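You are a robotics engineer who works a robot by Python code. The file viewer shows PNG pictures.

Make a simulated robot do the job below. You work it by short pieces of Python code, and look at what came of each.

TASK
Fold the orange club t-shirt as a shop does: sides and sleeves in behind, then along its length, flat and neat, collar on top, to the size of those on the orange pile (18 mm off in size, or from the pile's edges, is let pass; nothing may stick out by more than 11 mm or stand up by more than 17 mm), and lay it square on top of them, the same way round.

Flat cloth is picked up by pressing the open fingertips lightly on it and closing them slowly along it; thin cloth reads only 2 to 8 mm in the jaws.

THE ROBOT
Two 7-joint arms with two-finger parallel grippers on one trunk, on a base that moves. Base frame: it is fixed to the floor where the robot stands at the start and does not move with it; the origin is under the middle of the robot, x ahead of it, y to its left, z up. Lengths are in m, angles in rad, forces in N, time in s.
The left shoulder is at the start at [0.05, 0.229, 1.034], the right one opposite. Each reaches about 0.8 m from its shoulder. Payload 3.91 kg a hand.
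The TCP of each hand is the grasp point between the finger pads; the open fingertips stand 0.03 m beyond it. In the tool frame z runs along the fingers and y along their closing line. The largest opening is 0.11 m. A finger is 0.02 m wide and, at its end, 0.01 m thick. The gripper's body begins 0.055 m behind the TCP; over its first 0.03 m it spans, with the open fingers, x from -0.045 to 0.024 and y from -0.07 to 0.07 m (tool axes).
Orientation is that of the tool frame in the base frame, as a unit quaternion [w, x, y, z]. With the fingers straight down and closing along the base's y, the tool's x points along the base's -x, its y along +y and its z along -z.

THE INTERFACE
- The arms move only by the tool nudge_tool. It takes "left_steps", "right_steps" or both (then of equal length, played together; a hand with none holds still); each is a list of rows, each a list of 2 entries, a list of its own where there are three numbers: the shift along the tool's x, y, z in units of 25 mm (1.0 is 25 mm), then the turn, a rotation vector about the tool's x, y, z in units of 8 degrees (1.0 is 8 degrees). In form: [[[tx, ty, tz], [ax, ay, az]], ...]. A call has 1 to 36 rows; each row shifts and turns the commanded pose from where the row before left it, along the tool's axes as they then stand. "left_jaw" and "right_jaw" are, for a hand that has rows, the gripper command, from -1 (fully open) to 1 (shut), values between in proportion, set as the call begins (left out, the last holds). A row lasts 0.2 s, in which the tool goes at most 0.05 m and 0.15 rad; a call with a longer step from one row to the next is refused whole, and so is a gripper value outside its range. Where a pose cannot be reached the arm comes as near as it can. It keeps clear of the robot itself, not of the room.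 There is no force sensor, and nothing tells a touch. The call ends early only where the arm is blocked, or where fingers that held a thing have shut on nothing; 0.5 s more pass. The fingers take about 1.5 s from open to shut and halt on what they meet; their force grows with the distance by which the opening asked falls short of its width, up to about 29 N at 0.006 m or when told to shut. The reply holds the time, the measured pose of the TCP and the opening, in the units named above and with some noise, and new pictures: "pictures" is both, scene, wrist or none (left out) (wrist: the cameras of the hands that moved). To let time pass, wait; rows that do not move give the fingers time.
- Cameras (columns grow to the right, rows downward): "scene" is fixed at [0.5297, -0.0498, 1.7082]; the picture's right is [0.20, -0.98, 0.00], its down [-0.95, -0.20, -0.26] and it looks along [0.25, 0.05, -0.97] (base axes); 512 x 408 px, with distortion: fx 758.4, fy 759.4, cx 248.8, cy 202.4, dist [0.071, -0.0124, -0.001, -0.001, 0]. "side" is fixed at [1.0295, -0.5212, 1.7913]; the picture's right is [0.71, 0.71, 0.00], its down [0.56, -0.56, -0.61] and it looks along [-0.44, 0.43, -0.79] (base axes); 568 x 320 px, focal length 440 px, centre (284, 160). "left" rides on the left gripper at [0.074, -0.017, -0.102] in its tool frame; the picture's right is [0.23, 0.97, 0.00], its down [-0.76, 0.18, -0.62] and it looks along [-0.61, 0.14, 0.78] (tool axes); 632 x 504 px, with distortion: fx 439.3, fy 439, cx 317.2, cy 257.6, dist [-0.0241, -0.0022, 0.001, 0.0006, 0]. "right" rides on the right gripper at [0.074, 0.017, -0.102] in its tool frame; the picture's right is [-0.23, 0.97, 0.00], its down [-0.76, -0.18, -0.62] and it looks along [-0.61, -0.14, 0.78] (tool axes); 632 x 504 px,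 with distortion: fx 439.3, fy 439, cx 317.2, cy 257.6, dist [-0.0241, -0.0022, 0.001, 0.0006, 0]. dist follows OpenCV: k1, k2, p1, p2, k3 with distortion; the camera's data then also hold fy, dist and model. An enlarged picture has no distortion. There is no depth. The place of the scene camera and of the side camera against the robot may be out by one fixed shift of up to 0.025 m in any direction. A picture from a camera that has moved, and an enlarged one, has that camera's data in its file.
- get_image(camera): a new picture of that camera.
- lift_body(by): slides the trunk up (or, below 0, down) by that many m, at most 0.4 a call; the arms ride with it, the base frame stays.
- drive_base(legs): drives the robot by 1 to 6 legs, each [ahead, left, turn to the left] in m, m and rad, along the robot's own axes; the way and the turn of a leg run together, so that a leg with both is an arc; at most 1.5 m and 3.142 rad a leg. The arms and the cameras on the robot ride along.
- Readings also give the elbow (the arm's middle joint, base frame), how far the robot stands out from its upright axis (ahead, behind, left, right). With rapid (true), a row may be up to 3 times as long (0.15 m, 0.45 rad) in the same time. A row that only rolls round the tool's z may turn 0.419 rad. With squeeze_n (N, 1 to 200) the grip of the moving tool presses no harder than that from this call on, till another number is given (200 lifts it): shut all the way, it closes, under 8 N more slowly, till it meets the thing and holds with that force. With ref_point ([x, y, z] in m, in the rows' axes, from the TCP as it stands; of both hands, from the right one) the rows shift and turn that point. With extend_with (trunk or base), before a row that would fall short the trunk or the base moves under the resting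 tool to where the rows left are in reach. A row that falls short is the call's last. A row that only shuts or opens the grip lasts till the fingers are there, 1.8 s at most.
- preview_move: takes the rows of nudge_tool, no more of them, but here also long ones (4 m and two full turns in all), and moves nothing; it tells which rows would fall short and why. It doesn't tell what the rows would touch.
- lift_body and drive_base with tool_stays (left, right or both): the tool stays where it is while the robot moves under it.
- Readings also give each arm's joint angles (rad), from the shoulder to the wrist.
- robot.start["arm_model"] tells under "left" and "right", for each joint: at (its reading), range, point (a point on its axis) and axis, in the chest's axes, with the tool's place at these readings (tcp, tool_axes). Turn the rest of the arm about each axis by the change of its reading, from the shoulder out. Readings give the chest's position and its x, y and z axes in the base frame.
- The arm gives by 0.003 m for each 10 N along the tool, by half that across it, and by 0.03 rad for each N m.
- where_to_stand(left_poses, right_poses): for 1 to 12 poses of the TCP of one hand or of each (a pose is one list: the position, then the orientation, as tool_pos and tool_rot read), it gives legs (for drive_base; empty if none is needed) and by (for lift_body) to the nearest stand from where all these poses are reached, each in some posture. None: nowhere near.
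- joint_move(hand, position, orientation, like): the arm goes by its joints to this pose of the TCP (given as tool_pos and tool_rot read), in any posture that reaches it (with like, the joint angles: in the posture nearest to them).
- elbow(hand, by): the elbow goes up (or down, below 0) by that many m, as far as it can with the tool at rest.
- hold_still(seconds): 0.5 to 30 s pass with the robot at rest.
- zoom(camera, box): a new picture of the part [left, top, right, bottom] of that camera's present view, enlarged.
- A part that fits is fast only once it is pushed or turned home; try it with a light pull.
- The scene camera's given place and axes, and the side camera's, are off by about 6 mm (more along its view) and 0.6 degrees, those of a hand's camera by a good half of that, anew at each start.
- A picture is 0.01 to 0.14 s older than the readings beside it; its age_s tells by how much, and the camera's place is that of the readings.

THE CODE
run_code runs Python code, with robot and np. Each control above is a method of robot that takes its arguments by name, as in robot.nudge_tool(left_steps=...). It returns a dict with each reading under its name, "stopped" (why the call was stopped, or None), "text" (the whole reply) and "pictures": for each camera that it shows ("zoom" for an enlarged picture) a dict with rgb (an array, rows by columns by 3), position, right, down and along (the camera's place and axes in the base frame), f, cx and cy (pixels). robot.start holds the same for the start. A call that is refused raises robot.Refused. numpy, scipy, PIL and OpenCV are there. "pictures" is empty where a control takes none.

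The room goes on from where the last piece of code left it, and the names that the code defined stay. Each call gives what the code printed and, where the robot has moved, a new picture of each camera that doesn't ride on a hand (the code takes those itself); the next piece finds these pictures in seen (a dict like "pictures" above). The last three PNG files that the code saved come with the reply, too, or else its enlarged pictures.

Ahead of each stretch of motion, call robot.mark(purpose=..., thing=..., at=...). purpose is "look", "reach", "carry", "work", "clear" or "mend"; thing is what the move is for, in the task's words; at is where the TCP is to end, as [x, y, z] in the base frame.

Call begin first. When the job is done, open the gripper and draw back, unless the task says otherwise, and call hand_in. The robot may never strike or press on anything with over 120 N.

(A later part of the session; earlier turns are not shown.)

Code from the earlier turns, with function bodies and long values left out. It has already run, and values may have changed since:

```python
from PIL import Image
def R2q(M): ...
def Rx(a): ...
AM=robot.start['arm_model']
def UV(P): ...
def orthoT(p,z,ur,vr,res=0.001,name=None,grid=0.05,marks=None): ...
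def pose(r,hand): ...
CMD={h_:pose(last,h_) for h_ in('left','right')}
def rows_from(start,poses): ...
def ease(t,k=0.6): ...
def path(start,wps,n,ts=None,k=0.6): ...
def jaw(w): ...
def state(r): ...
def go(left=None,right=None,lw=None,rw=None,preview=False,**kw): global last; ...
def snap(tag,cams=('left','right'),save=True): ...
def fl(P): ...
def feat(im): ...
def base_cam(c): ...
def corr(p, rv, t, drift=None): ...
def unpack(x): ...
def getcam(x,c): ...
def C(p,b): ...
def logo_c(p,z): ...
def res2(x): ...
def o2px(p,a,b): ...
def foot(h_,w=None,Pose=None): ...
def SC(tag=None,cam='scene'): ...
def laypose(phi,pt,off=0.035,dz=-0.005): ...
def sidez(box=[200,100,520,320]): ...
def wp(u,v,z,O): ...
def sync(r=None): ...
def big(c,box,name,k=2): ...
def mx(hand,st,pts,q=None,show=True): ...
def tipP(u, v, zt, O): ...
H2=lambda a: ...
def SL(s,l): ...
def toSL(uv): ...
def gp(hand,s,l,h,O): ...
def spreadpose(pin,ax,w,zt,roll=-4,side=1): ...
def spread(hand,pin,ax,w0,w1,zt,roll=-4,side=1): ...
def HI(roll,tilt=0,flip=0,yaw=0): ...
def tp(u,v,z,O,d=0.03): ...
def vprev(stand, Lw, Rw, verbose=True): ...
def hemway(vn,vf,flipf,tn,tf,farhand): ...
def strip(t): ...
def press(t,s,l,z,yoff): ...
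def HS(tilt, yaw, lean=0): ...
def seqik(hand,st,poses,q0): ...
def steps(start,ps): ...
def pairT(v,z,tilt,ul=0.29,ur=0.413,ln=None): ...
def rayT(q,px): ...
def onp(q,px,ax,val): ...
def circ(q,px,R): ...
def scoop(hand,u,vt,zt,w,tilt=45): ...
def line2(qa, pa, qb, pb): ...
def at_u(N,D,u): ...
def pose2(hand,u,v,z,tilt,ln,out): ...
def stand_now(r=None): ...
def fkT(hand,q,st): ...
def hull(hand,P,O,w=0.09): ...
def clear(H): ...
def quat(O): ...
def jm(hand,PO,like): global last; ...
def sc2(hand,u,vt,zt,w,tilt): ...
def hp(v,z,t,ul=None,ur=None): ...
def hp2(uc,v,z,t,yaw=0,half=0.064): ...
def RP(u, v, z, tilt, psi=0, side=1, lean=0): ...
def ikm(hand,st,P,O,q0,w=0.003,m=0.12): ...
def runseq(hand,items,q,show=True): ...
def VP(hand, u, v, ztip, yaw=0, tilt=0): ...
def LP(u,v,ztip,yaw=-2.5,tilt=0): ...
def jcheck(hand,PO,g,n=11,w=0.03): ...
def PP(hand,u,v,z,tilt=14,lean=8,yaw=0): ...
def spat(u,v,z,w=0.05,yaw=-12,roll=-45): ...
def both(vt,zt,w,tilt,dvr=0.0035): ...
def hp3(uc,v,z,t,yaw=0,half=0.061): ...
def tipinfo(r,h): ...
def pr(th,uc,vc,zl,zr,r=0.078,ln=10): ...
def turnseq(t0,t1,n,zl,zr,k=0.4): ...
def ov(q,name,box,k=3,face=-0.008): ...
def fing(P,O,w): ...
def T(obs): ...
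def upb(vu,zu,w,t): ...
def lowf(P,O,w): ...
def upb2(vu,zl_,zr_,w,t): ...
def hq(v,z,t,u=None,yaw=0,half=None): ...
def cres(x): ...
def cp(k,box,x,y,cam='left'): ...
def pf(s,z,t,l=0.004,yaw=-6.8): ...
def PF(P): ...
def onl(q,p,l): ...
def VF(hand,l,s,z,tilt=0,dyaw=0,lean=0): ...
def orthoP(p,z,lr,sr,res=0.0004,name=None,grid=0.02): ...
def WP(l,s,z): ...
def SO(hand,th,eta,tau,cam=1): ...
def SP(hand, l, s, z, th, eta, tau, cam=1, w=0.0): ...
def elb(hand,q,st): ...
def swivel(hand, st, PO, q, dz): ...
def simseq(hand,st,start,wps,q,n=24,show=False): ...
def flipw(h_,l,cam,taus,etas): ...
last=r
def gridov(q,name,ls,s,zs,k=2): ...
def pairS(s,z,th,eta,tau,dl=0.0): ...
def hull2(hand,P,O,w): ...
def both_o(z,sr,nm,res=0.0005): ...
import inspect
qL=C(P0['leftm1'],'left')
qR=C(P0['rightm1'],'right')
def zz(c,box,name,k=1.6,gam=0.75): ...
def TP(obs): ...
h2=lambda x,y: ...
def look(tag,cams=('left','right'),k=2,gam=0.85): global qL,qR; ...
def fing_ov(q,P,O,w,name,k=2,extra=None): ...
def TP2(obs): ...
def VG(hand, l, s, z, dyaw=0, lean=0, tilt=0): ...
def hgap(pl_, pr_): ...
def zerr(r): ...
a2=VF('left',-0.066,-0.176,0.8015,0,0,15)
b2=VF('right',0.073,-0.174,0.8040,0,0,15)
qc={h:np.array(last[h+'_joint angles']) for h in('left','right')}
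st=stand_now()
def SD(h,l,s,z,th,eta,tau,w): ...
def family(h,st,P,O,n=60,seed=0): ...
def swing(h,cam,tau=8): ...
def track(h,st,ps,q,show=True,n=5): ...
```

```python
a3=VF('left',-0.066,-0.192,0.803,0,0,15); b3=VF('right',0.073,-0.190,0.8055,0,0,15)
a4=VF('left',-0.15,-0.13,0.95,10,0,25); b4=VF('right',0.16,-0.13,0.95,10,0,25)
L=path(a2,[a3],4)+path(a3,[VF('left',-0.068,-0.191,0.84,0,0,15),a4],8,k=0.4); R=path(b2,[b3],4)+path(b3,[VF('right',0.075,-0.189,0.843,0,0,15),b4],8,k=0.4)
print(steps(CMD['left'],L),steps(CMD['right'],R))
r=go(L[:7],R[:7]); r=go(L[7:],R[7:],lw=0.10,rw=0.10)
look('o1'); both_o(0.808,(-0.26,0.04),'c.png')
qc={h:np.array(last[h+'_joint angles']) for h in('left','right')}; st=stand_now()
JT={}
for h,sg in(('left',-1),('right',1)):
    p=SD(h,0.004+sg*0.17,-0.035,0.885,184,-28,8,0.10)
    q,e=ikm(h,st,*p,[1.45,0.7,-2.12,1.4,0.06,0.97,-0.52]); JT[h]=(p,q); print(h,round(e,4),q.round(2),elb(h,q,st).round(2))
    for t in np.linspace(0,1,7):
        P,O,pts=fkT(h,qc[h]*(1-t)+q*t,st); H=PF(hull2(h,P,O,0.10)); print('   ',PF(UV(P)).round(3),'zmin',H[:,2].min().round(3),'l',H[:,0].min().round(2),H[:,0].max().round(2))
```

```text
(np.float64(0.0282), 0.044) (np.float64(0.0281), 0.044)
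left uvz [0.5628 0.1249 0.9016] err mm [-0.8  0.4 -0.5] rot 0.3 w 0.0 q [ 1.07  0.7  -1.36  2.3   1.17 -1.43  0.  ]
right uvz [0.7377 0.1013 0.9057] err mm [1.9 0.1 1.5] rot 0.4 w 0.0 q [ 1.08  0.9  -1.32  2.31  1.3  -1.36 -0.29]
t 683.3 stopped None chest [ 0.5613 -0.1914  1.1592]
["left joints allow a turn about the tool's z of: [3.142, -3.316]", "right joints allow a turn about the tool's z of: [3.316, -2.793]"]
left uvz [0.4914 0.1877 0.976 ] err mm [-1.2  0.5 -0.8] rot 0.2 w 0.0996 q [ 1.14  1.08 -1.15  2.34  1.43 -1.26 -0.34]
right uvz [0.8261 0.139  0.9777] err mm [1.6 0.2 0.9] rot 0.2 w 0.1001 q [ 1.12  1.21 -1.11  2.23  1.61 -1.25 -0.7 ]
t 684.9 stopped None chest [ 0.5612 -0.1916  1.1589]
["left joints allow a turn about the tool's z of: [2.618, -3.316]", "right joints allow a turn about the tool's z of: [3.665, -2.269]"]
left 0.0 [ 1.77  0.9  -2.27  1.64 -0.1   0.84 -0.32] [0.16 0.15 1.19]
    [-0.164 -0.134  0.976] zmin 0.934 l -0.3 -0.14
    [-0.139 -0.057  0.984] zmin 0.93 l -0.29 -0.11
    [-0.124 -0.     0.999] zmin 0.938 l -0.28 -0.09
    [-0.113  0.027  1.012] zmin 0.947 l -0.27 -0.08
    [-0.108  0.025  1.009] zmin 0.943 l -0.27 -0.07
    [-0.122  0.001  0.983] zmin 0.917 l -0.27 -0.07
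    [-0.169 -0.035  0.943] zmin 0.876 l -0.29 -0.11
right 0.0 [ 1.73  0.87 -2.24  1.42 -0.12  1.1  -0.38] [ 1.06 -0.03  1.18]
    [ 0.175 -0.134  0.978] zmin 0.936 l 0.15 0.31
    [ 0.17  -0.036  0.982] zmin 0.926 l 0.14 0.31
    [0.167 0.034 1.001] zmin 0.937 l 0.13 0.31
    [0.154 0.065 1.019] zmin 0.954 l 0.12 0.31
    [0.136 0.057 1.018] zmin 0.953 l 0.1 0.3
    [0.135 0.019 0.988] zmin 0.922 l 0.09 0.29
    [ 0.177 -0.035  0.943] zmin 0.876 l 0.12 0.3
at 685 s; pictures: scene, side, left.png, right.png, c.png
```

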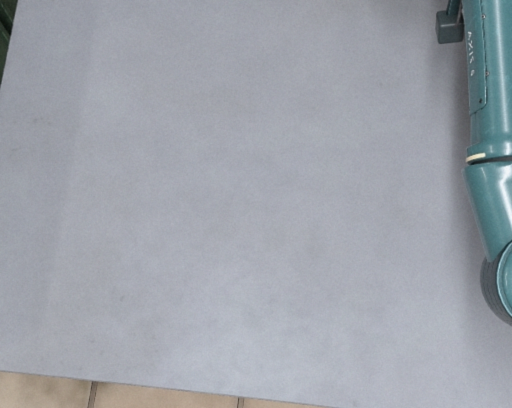

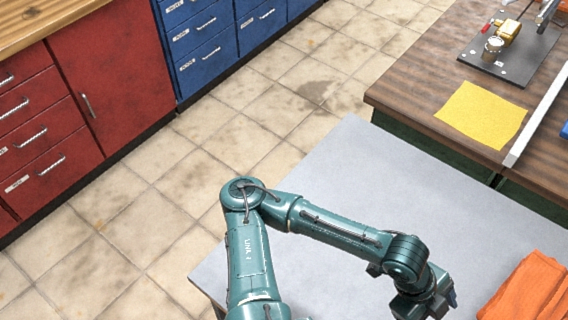

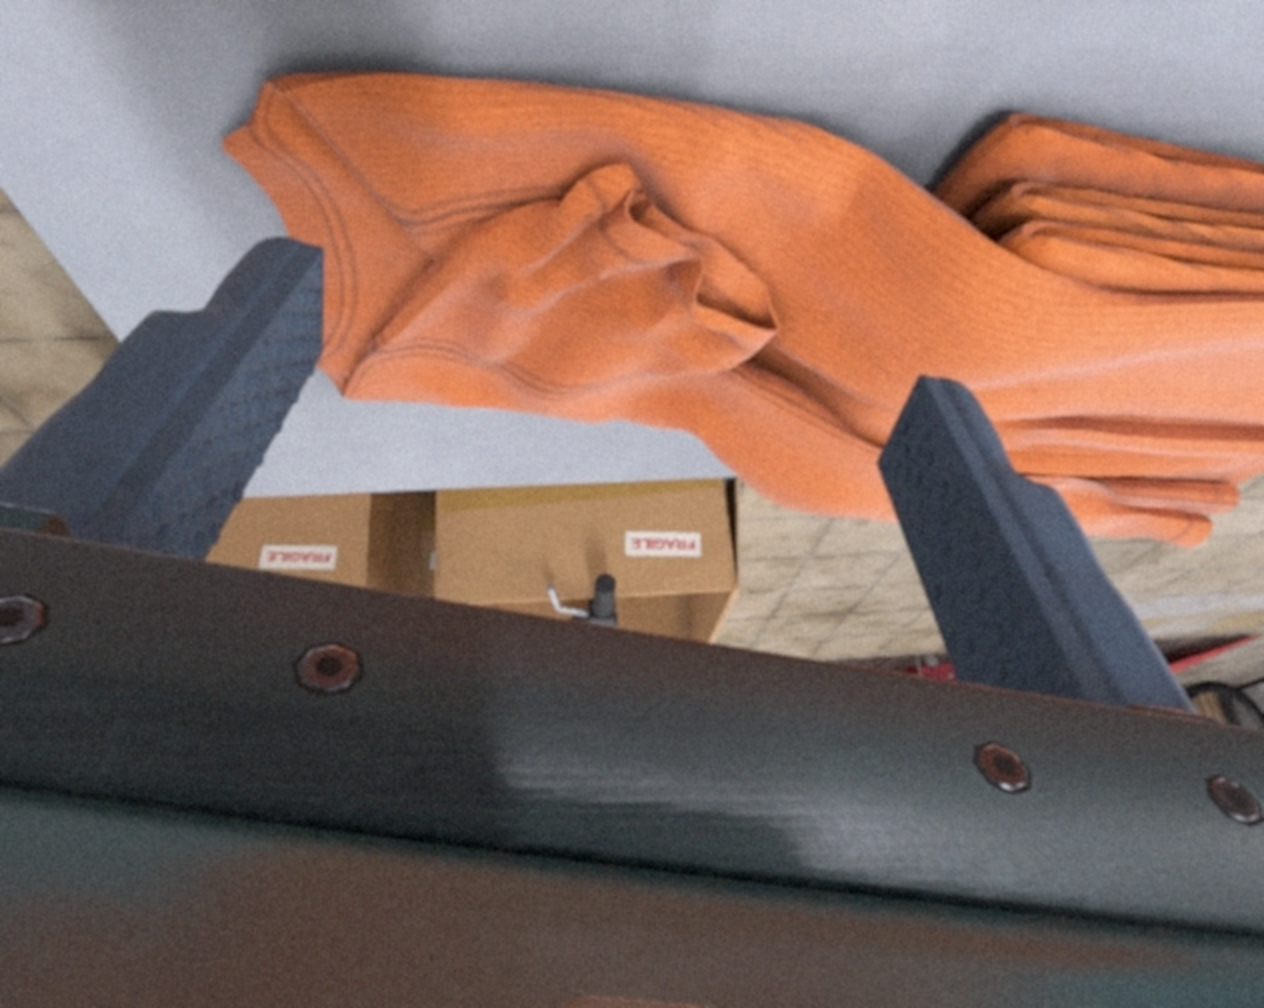

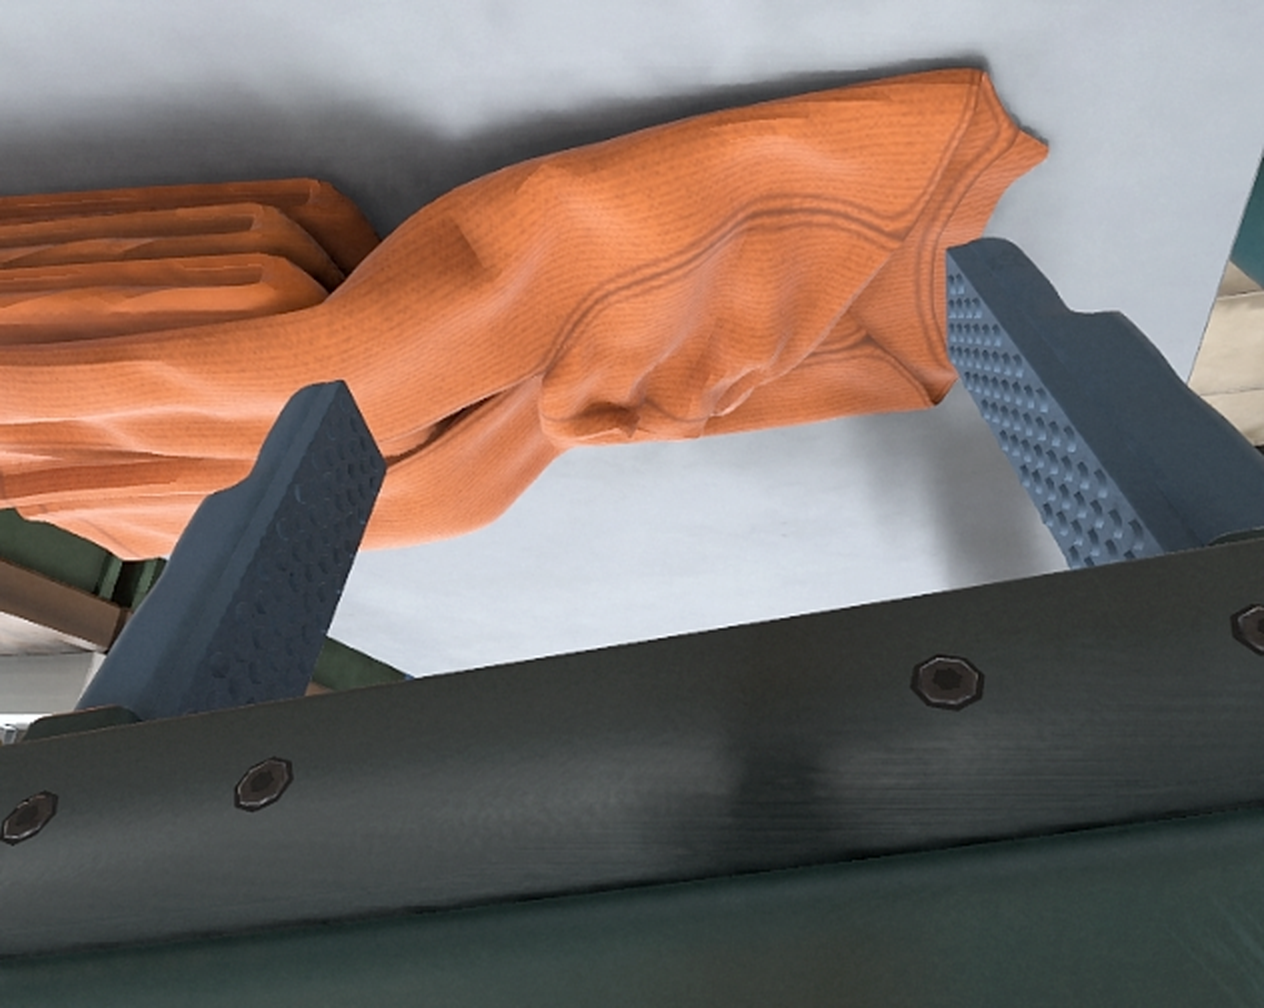

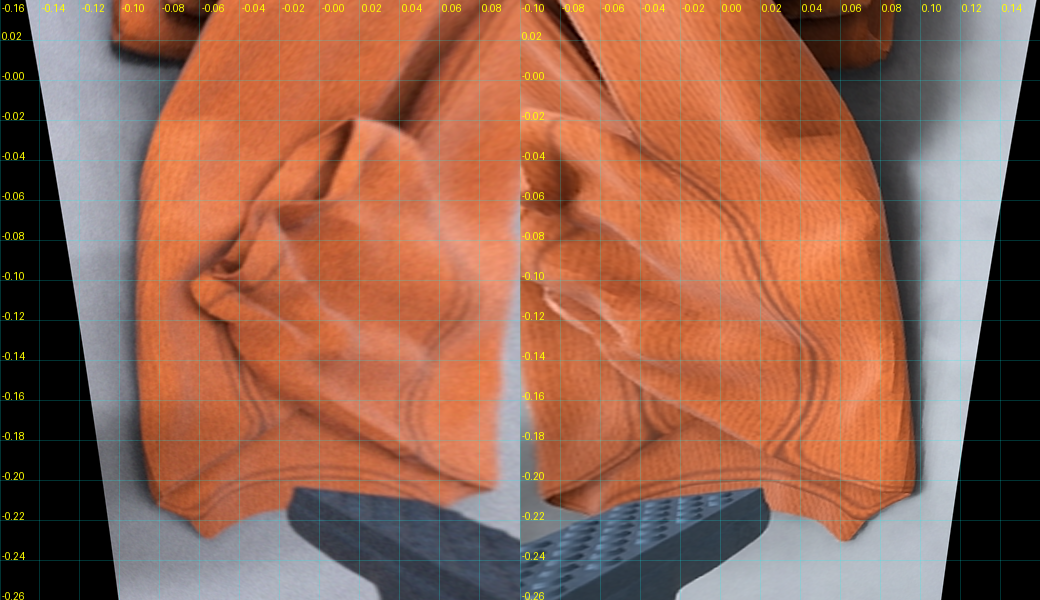

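```python
for h,sg in(('left',-1),('right',1)):
    p=SD(h,0.004+sg*0.175,-0.03,0.885,184,-28,8,0.10)
    q,e=ikm(h,st,*p,[1.5,0.9,-2.0,1.5,-0.3,0.95,-0.2]); print(h,round(e,4),q.round(2),elb(h,q,st).round(2))
    robot.mark(purpose='mend',thing='sides of the orange t-shirt',at=list(p[0]))
    r=robot.joint_move(hand=h,position=[float(x) for x in p[0]],orientation=[float(x) for x in R2q(p[1])],like=[float(x) for x in q]); last=r; CMD[h]=p; state(r)
look('o2')
```

```text
left 0.0 [ 1.58  0.97 -1.99  1.61 -0.33  0.89 -0.15] [0.14 0.14 1.15]
left uvz [0.4973 0.2923 0.9434] err mm [ 0.5 -0.2  0.2] rot 0.2 w 0.0996 q [ 1.58  0.97 -1.99  1.61 -0.33  0.89 -0.15]
right uvz [0.8259 0.1388 0.9775] err mm [1.5 0.1 0.7] rot 0.3 w 0.1001 q [ 1.16  1.21 -1.15  2.23  1.62 -1.23 -0.7 ]
t 688.8 stopped None chest [ 0.5612 -0.1915  1.1588]
right 0.0 [ 1.56  0.92 -1.97  1.39 -0.31  1.15 -0.25] [ 1.07 -0.04  1.15]
left uvz [0.4972 0.2923 0.9434] err mm [ 0.4 -0.2  0.2] rot 0.2 w 0.0996 q [ 1.58  0.97 -1.99  1.61 -0.33  0.89 -0.15]
right uvz [0.8484 0.2412 0.9437] err mm [-0.1  0.   0.5] rot 0.1 w 0.1001 q [ 1.58  0.92 -2.    1.39 -0.29  1.15 -0.26]
t 693.0 stopped None chest [ 0.5612 -0.1916  1.1588]
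at 693 s; pictures: scene, side, left.png, right.png
```

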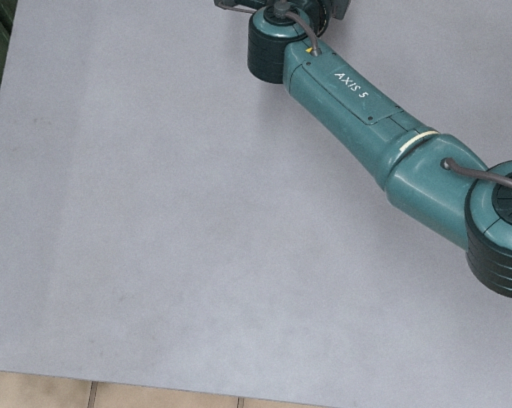

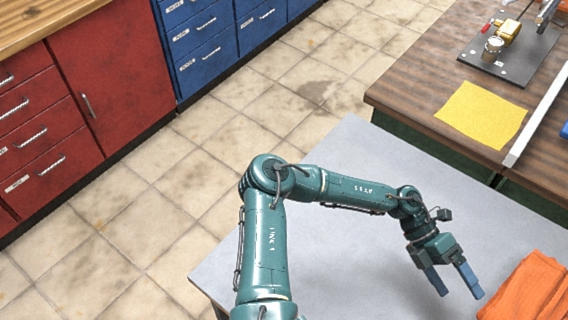

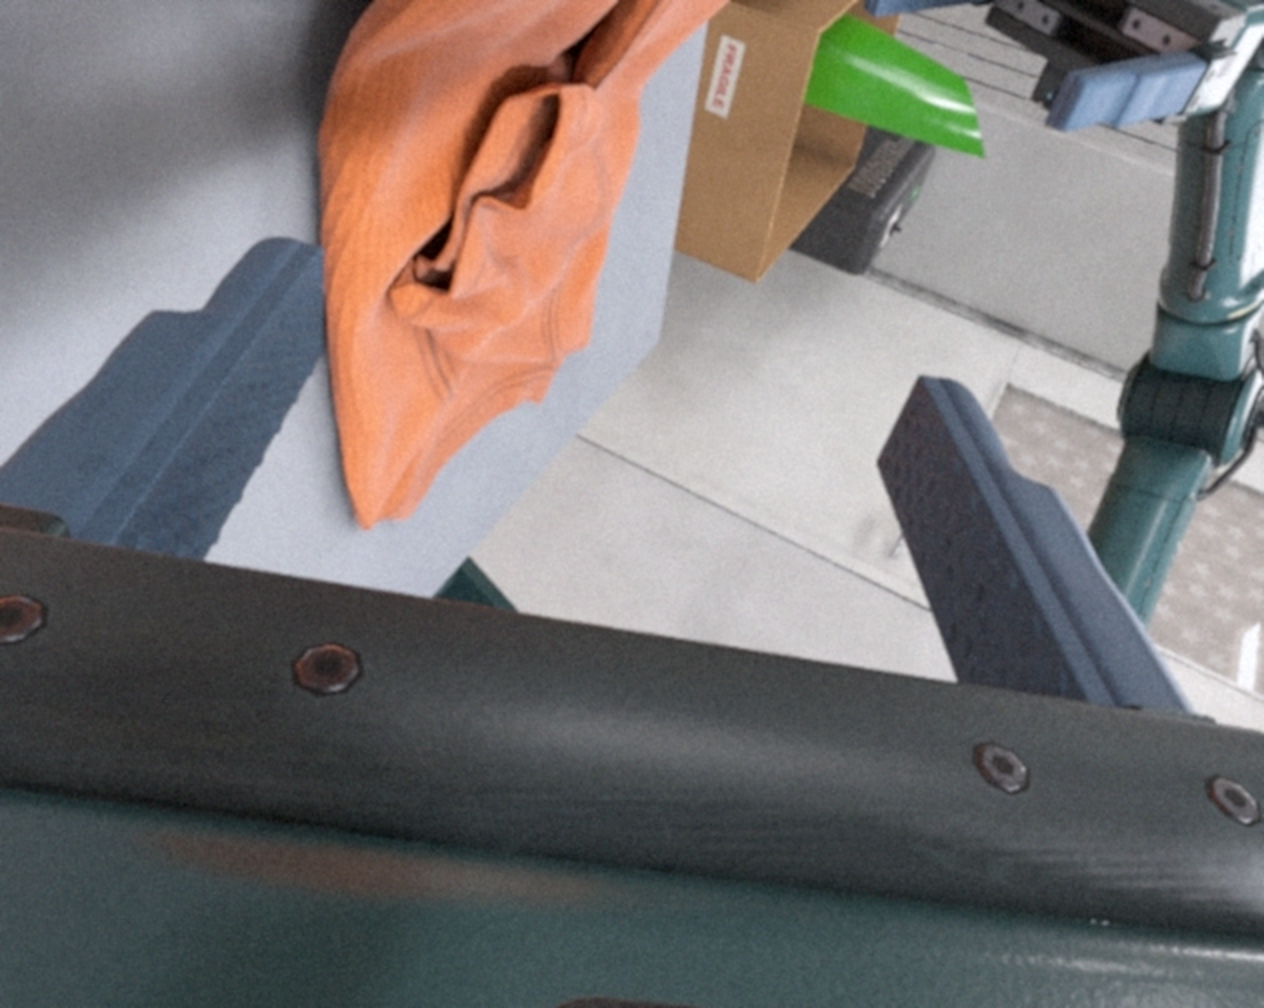

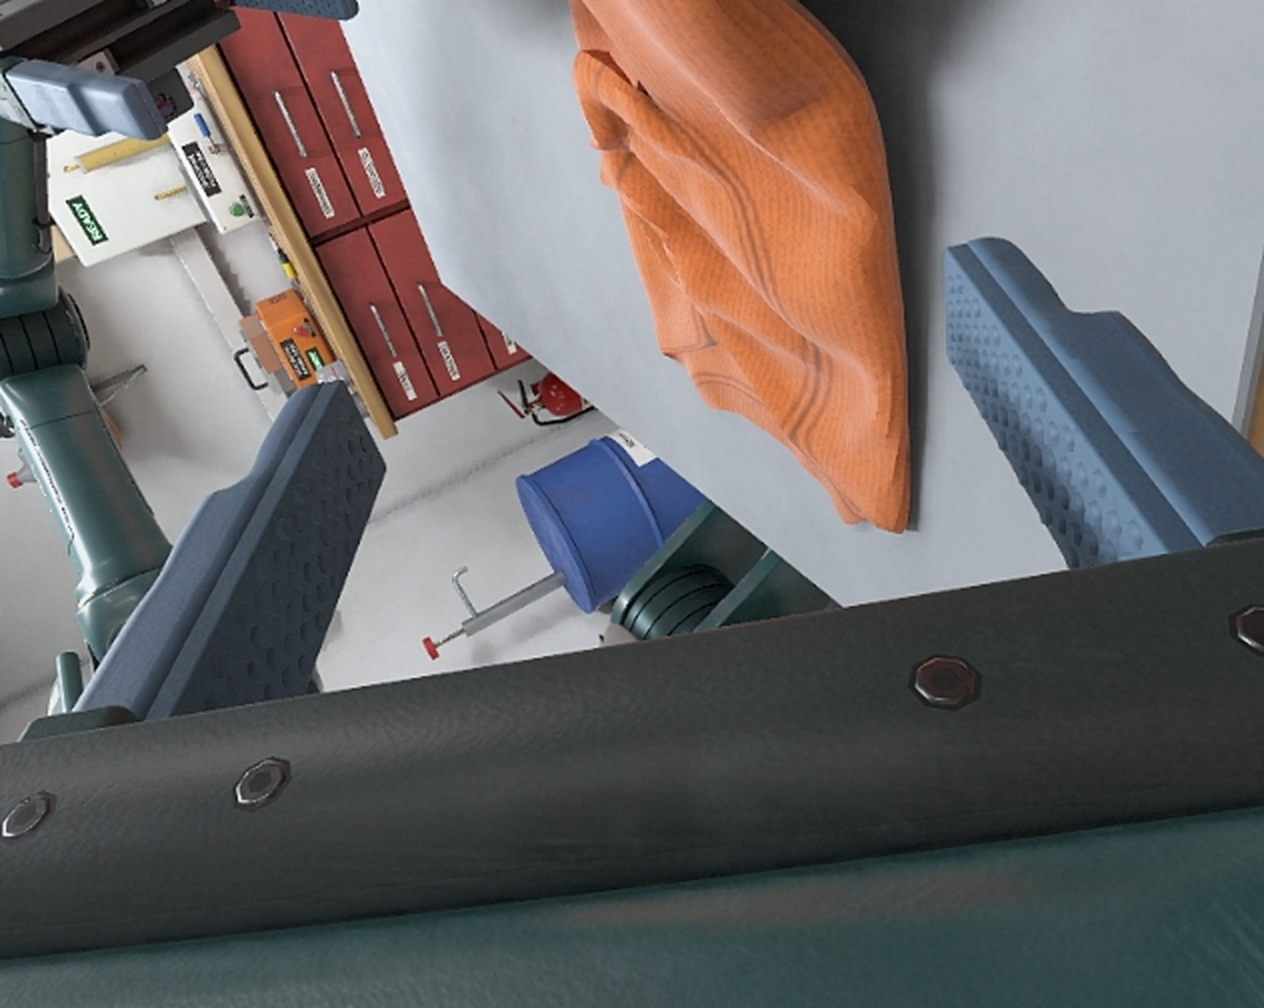

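```python
LC=0.003
def PAIR(d,s,z,th,eta,tau,w): return SD('left',LC-d,s,z,th,eta,tau,w),SD('right',LC+d,s,z,th,eta,tau,w)
pL_,pR_=PAIR(0.122,-0.008,0.820,186,-15,8,0.08)
for h,p in(('left',pL_),('right',pR_)):
    H=PF(hull2(h,*p,0.08)); q_,e=ikm(h,st,*p,last[h+'_joint angles']); print(h,H[:,2].min().round(3),np.sort(H[:,2])[:8].round(3),round(e,4),q_.round(2),[UV(x).round(2) for x in fkT(h,q_,st)[2][3:]])
robot.mark(purpose='mend',thing='sides of the orange t-shirt',at=list(pL_[0]))
L=path(CMD['left'],[pL_],8); R=path(CMD['right'],[pR_],8); print(steps(CMD['left'],L))
r=go(L,R,lw=0.08,rw=0.08)
look('o3')
```

```text
left 0.81 [0.81  0.811 0.811 0.816 0.819 0.824 0.859 0.862] 0.0 [ 1.22  0.77 -1.81  1.28 -0.12  0.99 -0.53] [array([0.19, 0.16, 1.07]), array([0.24, 0.23, 1.02]), array([0.36, 0.36, 0.92]), array([0.41, 0.34, 0.9 ])]
right 0.81 [0.81  0.811 0.811 0.816 0.819 0.824 0.859 0.862] 0.0001 [ 1.25  0.69 -1.86  1.04 -0.11  1.26 -0.57] [array([1.02, 0.01, 1.07]), array([1.03, 0.09, 1.02]), array([1.  , 0.26, 0.92]), array([0.94, 0.26, 0.9 ])]
(np.float64(0.0144), 0.038)
left uvz [0.536  0.3082 0.8664] err mm [ 0.1  0.  -0.1] rot 0.2 w 0.0796 q [ 1.21  0.77 -1.8   1.28 -0.12  1.   -0.53]
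right uvz [0.8137 0.2677 0.8668] err mm [0.1 0.  0.3] rot 0.2 w 0.0801 q [ 1.24  0.7  -1.85  1.04 -0.11  1.26 -0.56]
t 695.1 stopped None chest [ 0.5612 -0.1916  1.1588]
["left joints allow a turn about the tool's z of: [2.793, -3.84]", "right joints allow a turn about the tool's z of: [3.84, -2.618]"]
at 695 s; pictures: scene, side, left.png, right.png
```

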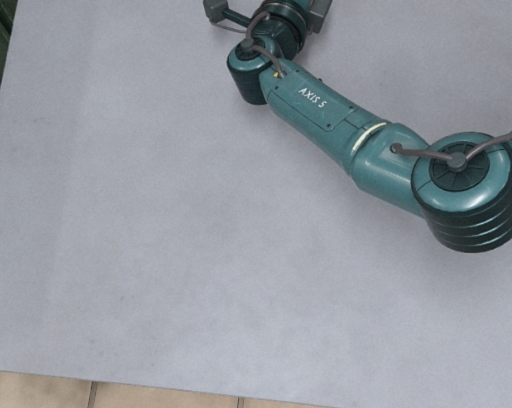

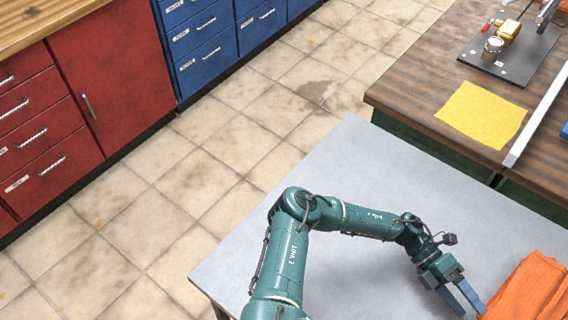

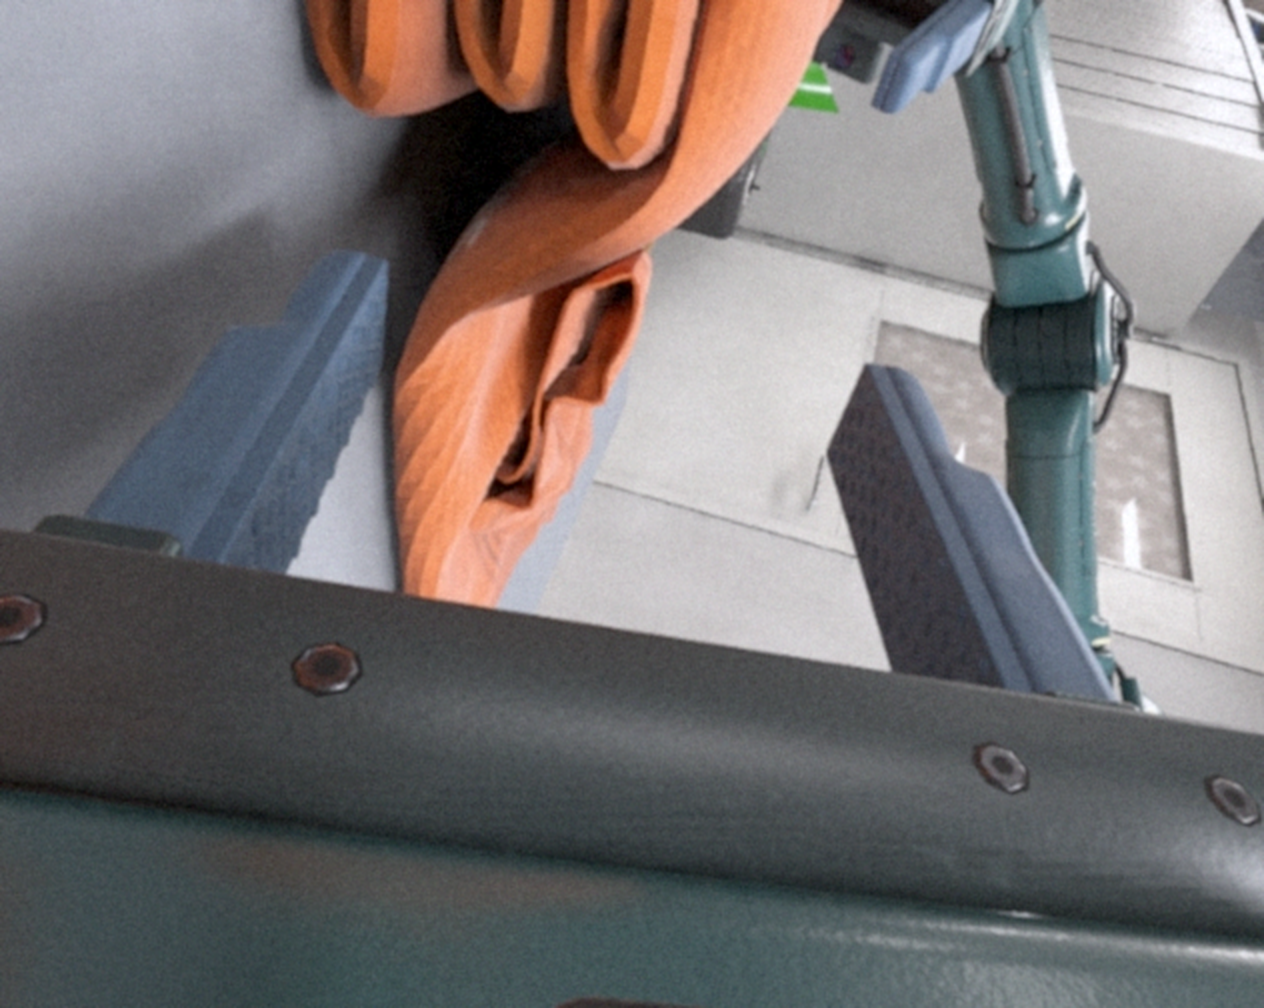

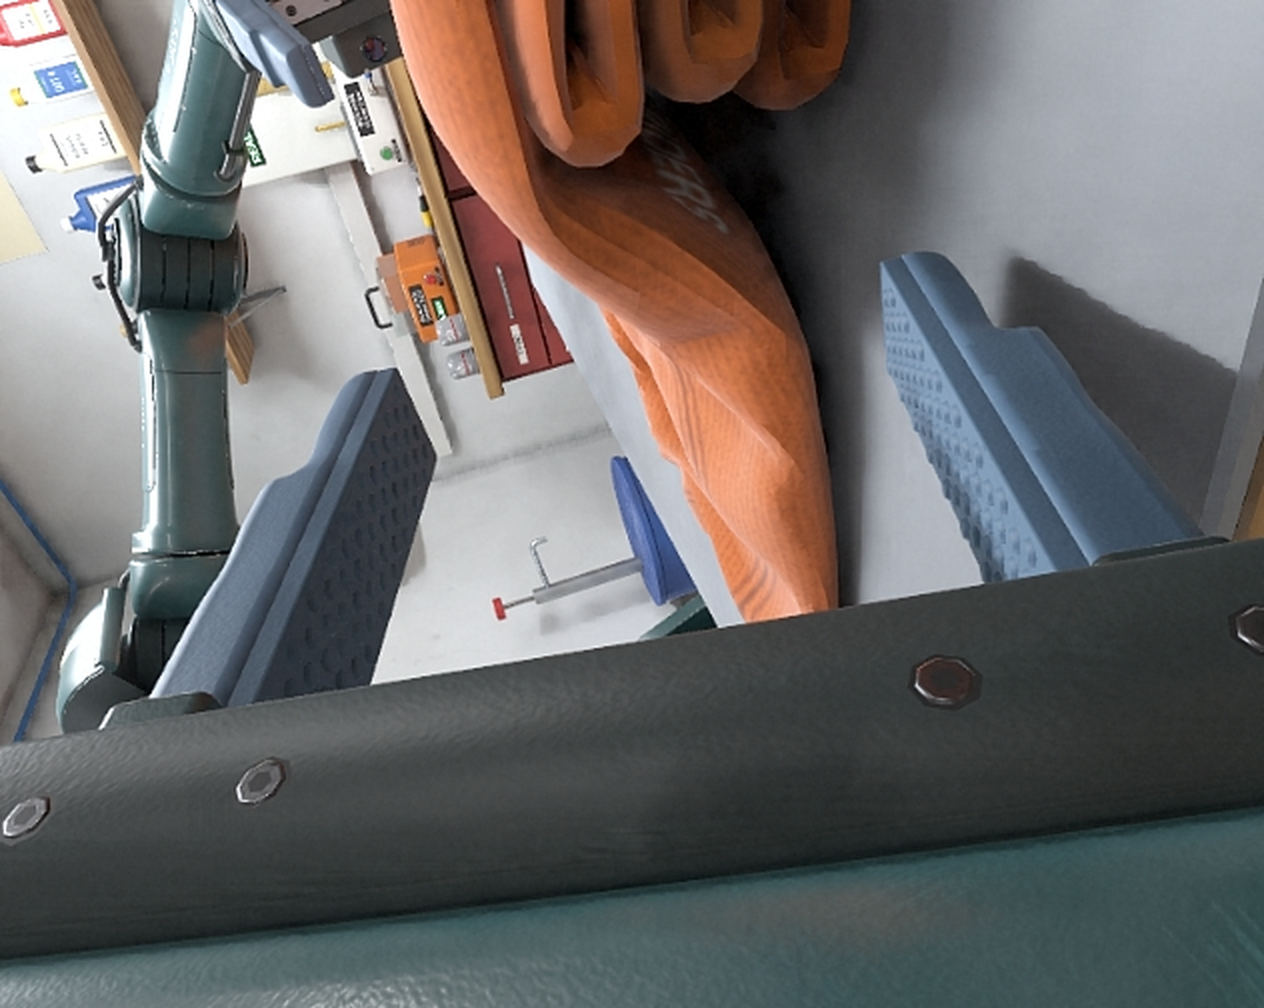

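```python
def onL(q,px,l):
    a,d=rayT(q,px); A=PF(a); D=PF(a+d)-A; return A+D*(l-A[0])/D[0]
print('left pile',[onL(qL,h2(*p),l).round(3).tolist() for p,l in(((385,116),-0.098),((515,110),-0.093),((625,168),-0.093))])
print('left ramp',[onL(qL,h2(*p),-0.086).round(3).tolist() for p in((665,180),(560,255),(470,300),(420,335),(397,400),(400,520))])
print('left underside',[onL(qL,h2(*p),-0.05).round(3).tolist() for p in((540,160),(470,225),(420,310))])
print('right pile',[onL(qR,h2(*p),l).round(3).tolist() for p,l in(((785,110),0.088),((695,100),0.09),((590,167),0.09))])
print('right ramp',[onL(qR,h2(*p),0.085).round(3).tolist() for p in((535,180),(560,240),(660,290),(760,320),(810,360),(828,460),(837,580))])
print('right underside',[onL(qR,h2(*p),0.05).round(3).tolist() for p in((690,140),(745,215),(795,310))])
```

```text
left pile [[-0.098, 0.016, 0.812], [-0.093, 0.02, 0.833], [-0.093, 0.015, 0.852]]
left ramp [[-0.086, 0.012, 0.857], [-0.086, -0.007, 0.84], [-0.086, -0.022, 0.822], [-0.086, -0.034, 0.81], [-0.086, -0.054, 0.803], [-0.086, -0.094, 0.801]]
left underside [[-0.05, -0.007, 0.822], [-0.05, -0.026, 0.806], [-0.05, -0.054, 0.791]]
right pile [[0.088, 0.014, 0.82], [0.09, 0.021, 0.837], [0.09, 0.014, 0.857]]
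right ramp [[0.085, 0.012, 0.866], [0.085, 0.0, 0.864], [0.085, -0.016, 0.847], [0.085, -0.03, 0.826], [0.085, -0.044, 0.814], [0.085, -0.077, 0.809], [0.085, -0.127, 0.805]]
right underside [[0.05, -0.003, 0.827], [0.05, -0.024, 0.815], [0.05, -0.055, 0.802]]
at 695 s; pictures: none, as the robot has not moved
```

```python
p1=PAIR(0.098,-0.005,0.8158,186,-15,8,0.08); p2=PAIR(0.070,-0.009,0.8155,186,-15,8,0.08); p3=PAIR(0.032,-0.017,0.8155,186,-15,8,0.08)
robot.mark(purpose='mend',thing='sides of the orange t-shirt',at=list(p3[0][0]))
L=path(CMD['left'],[p1[0],p2[0],p3[0]],11); R=path(CMD['right'],[p1[1],p2[1],p3[1]],11); print(steps(CMD['left'],L))
r=go(L,R)
look('o4')
```

```text
(np.float64(0.0113), 0.0)
left uvz [0.6237 0.2863 0.8628] err mm [ 0.1 -0.1  0.8] rot 0.1 w 0.0796 q [ 1.18  0.61 -1.77  1.32 -0.14  0.8  -0.48]
right uvz [0.7232 0.272  0.8626] err mm [-0.   0.2  0.6] rot 0.3 w 0.0801 q [ 1.24  0.6  -1.85  1.18 -0.1   1.02 -0.53]
t 697.6 stopped None chest [ 0.5612 -0.1915  1.1595]
["left joints allow a turn about the tool's z of: [2.967, -4.014]", "right joints allow a turn about the tool's z of: [3.84, -2.793]"]
at 698 s; pictures: scene, side, left.png, right.png
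```

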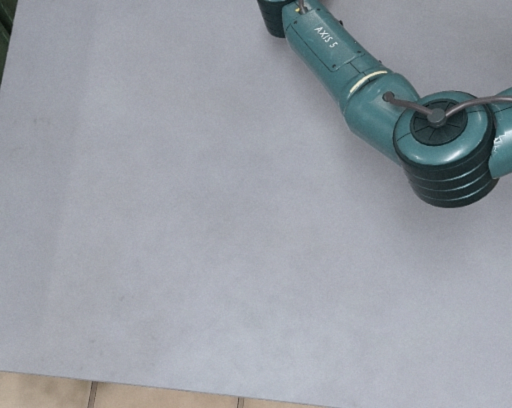

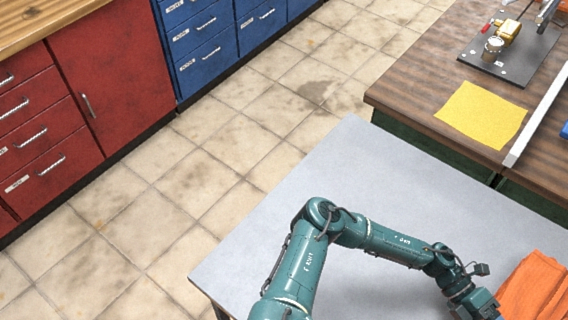

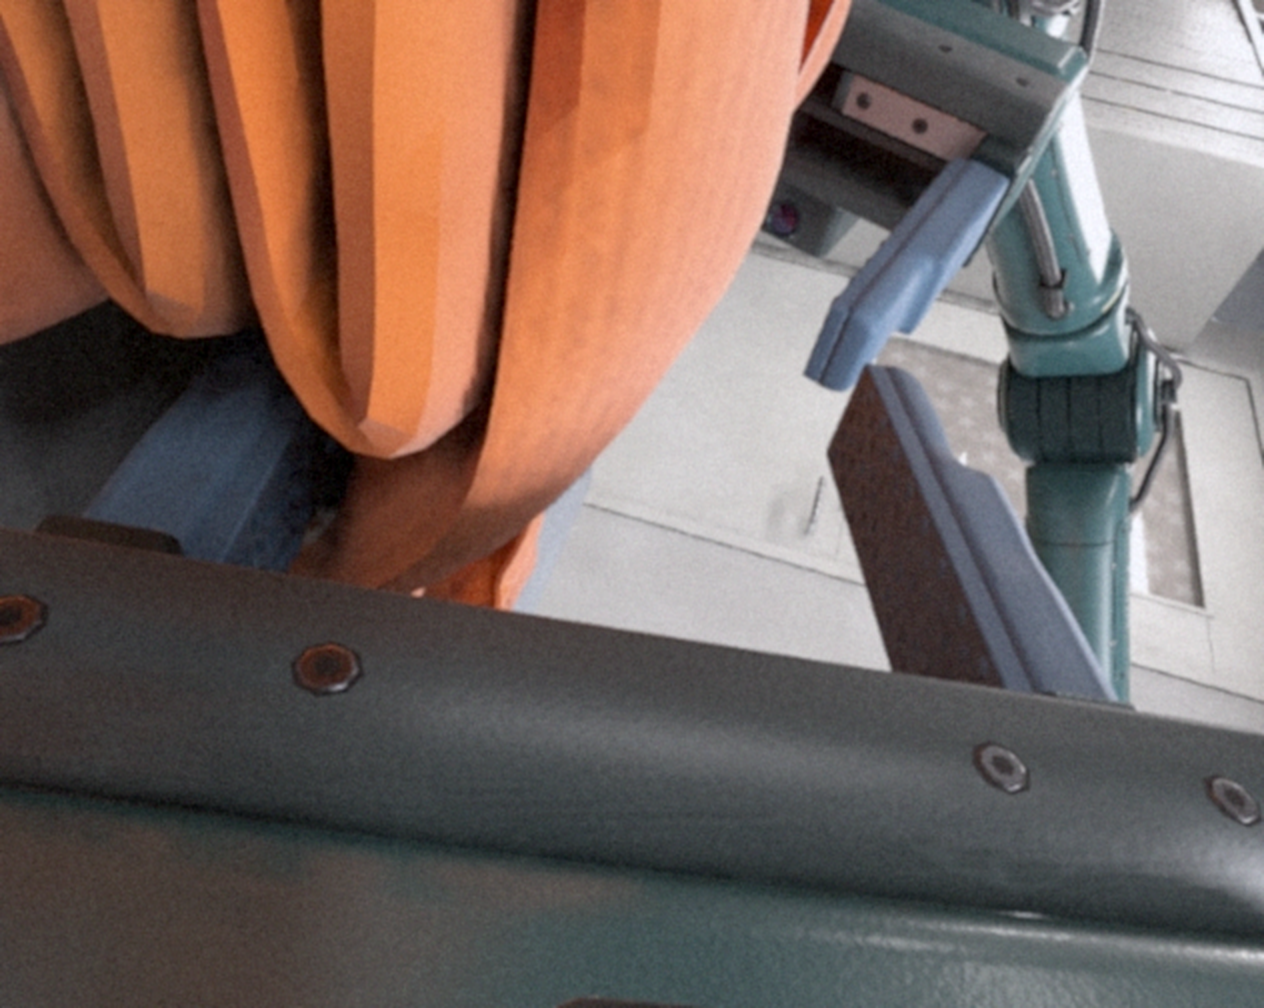

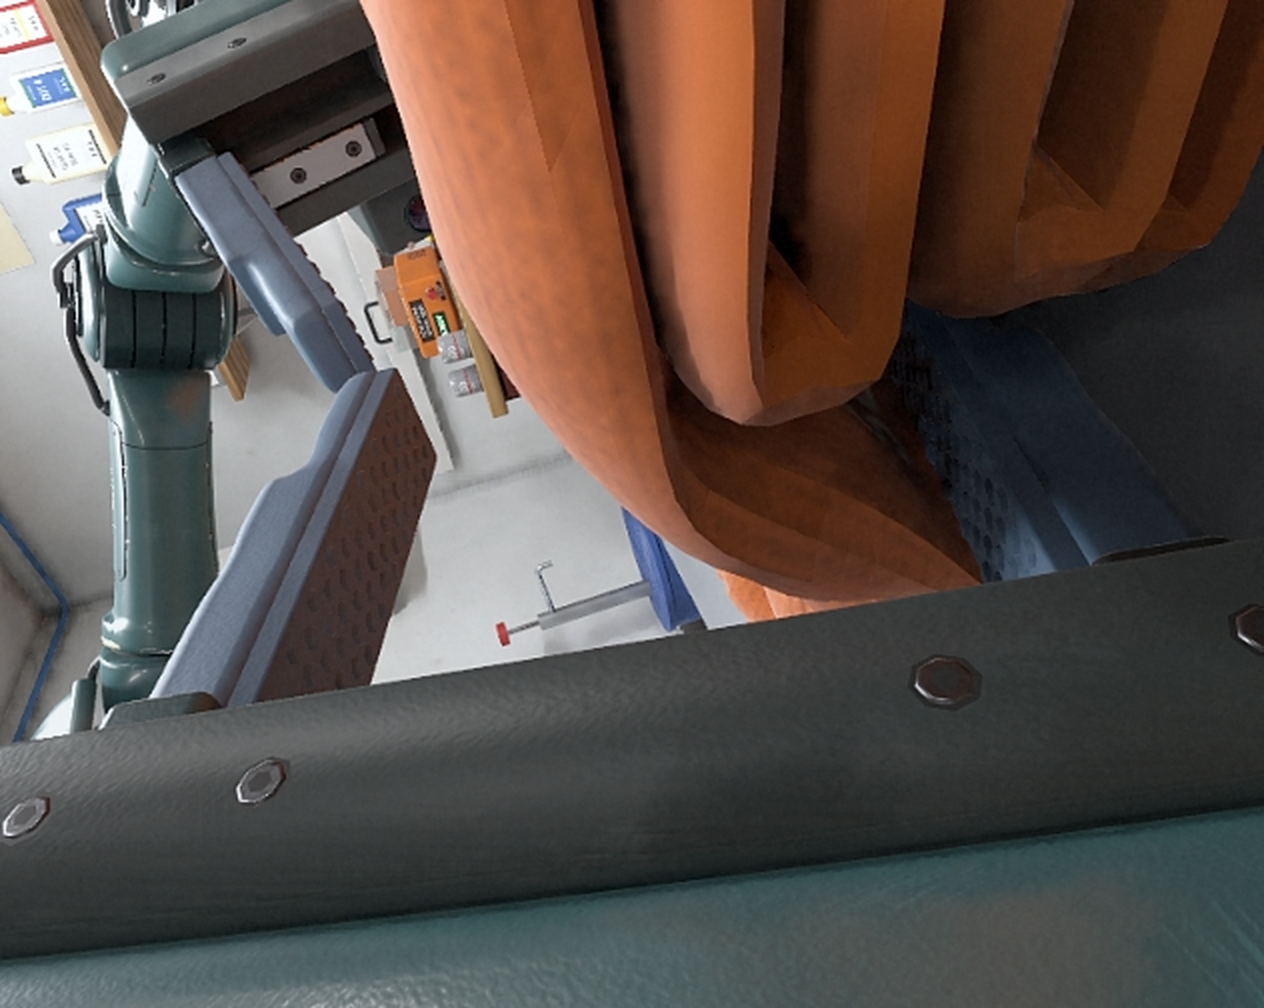

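```python
def sideo(name,z=0.868):
    q=C(robot.zoom(camera='side',box=[468,220,568,320])['pictures']['zoom'],'side'); I=orthoP(q,z,(-0.14,0.06),(0.08,0.28),0.0004)
    if name: I.save(name)
    return I
I0=sideo(None)
pr_=SD('right',LC+0.031,-0.120,0.8155,183,-15,8,0.08)
robot.mark(purpose='mend',thing='right side of the orange t-shirt',at=list(pr_[0]))
R=path(CMD['right'],[pr_],12); r=go(None,R)
I1=sideo(None); c=Image.new('RGB',(I0.width*2,I0.height)); c.paste(I0,(0,0)); c.paste(I1,(I0.width,0)); c.save('c.png')
look('o5')
```

```text
left uvz [0.6236 0.2863 0.8628] err mm [ 0.  -0.1  0.8] rot 0.1 w 0.0796 q [ 1.18  0.61 -1.77  1.32 -0.14  0.8  -0.48]
right uvz [0.7078 0.1729 0.8622] err mm [0.  0.4 0.2] rot 0.2 w 0.0801 q [ 1.23  0.83 -1.91  1.64 -0.14  0.78 -0.55]
t 700.5 stopped None chest [ 0.5612 -0.1916  1.1593]
["right joints allow a turn about the tool's z of: [4.014, -2.967]"]
at 702 s; pictures: scene, side, c.png, left.png, right.png
```

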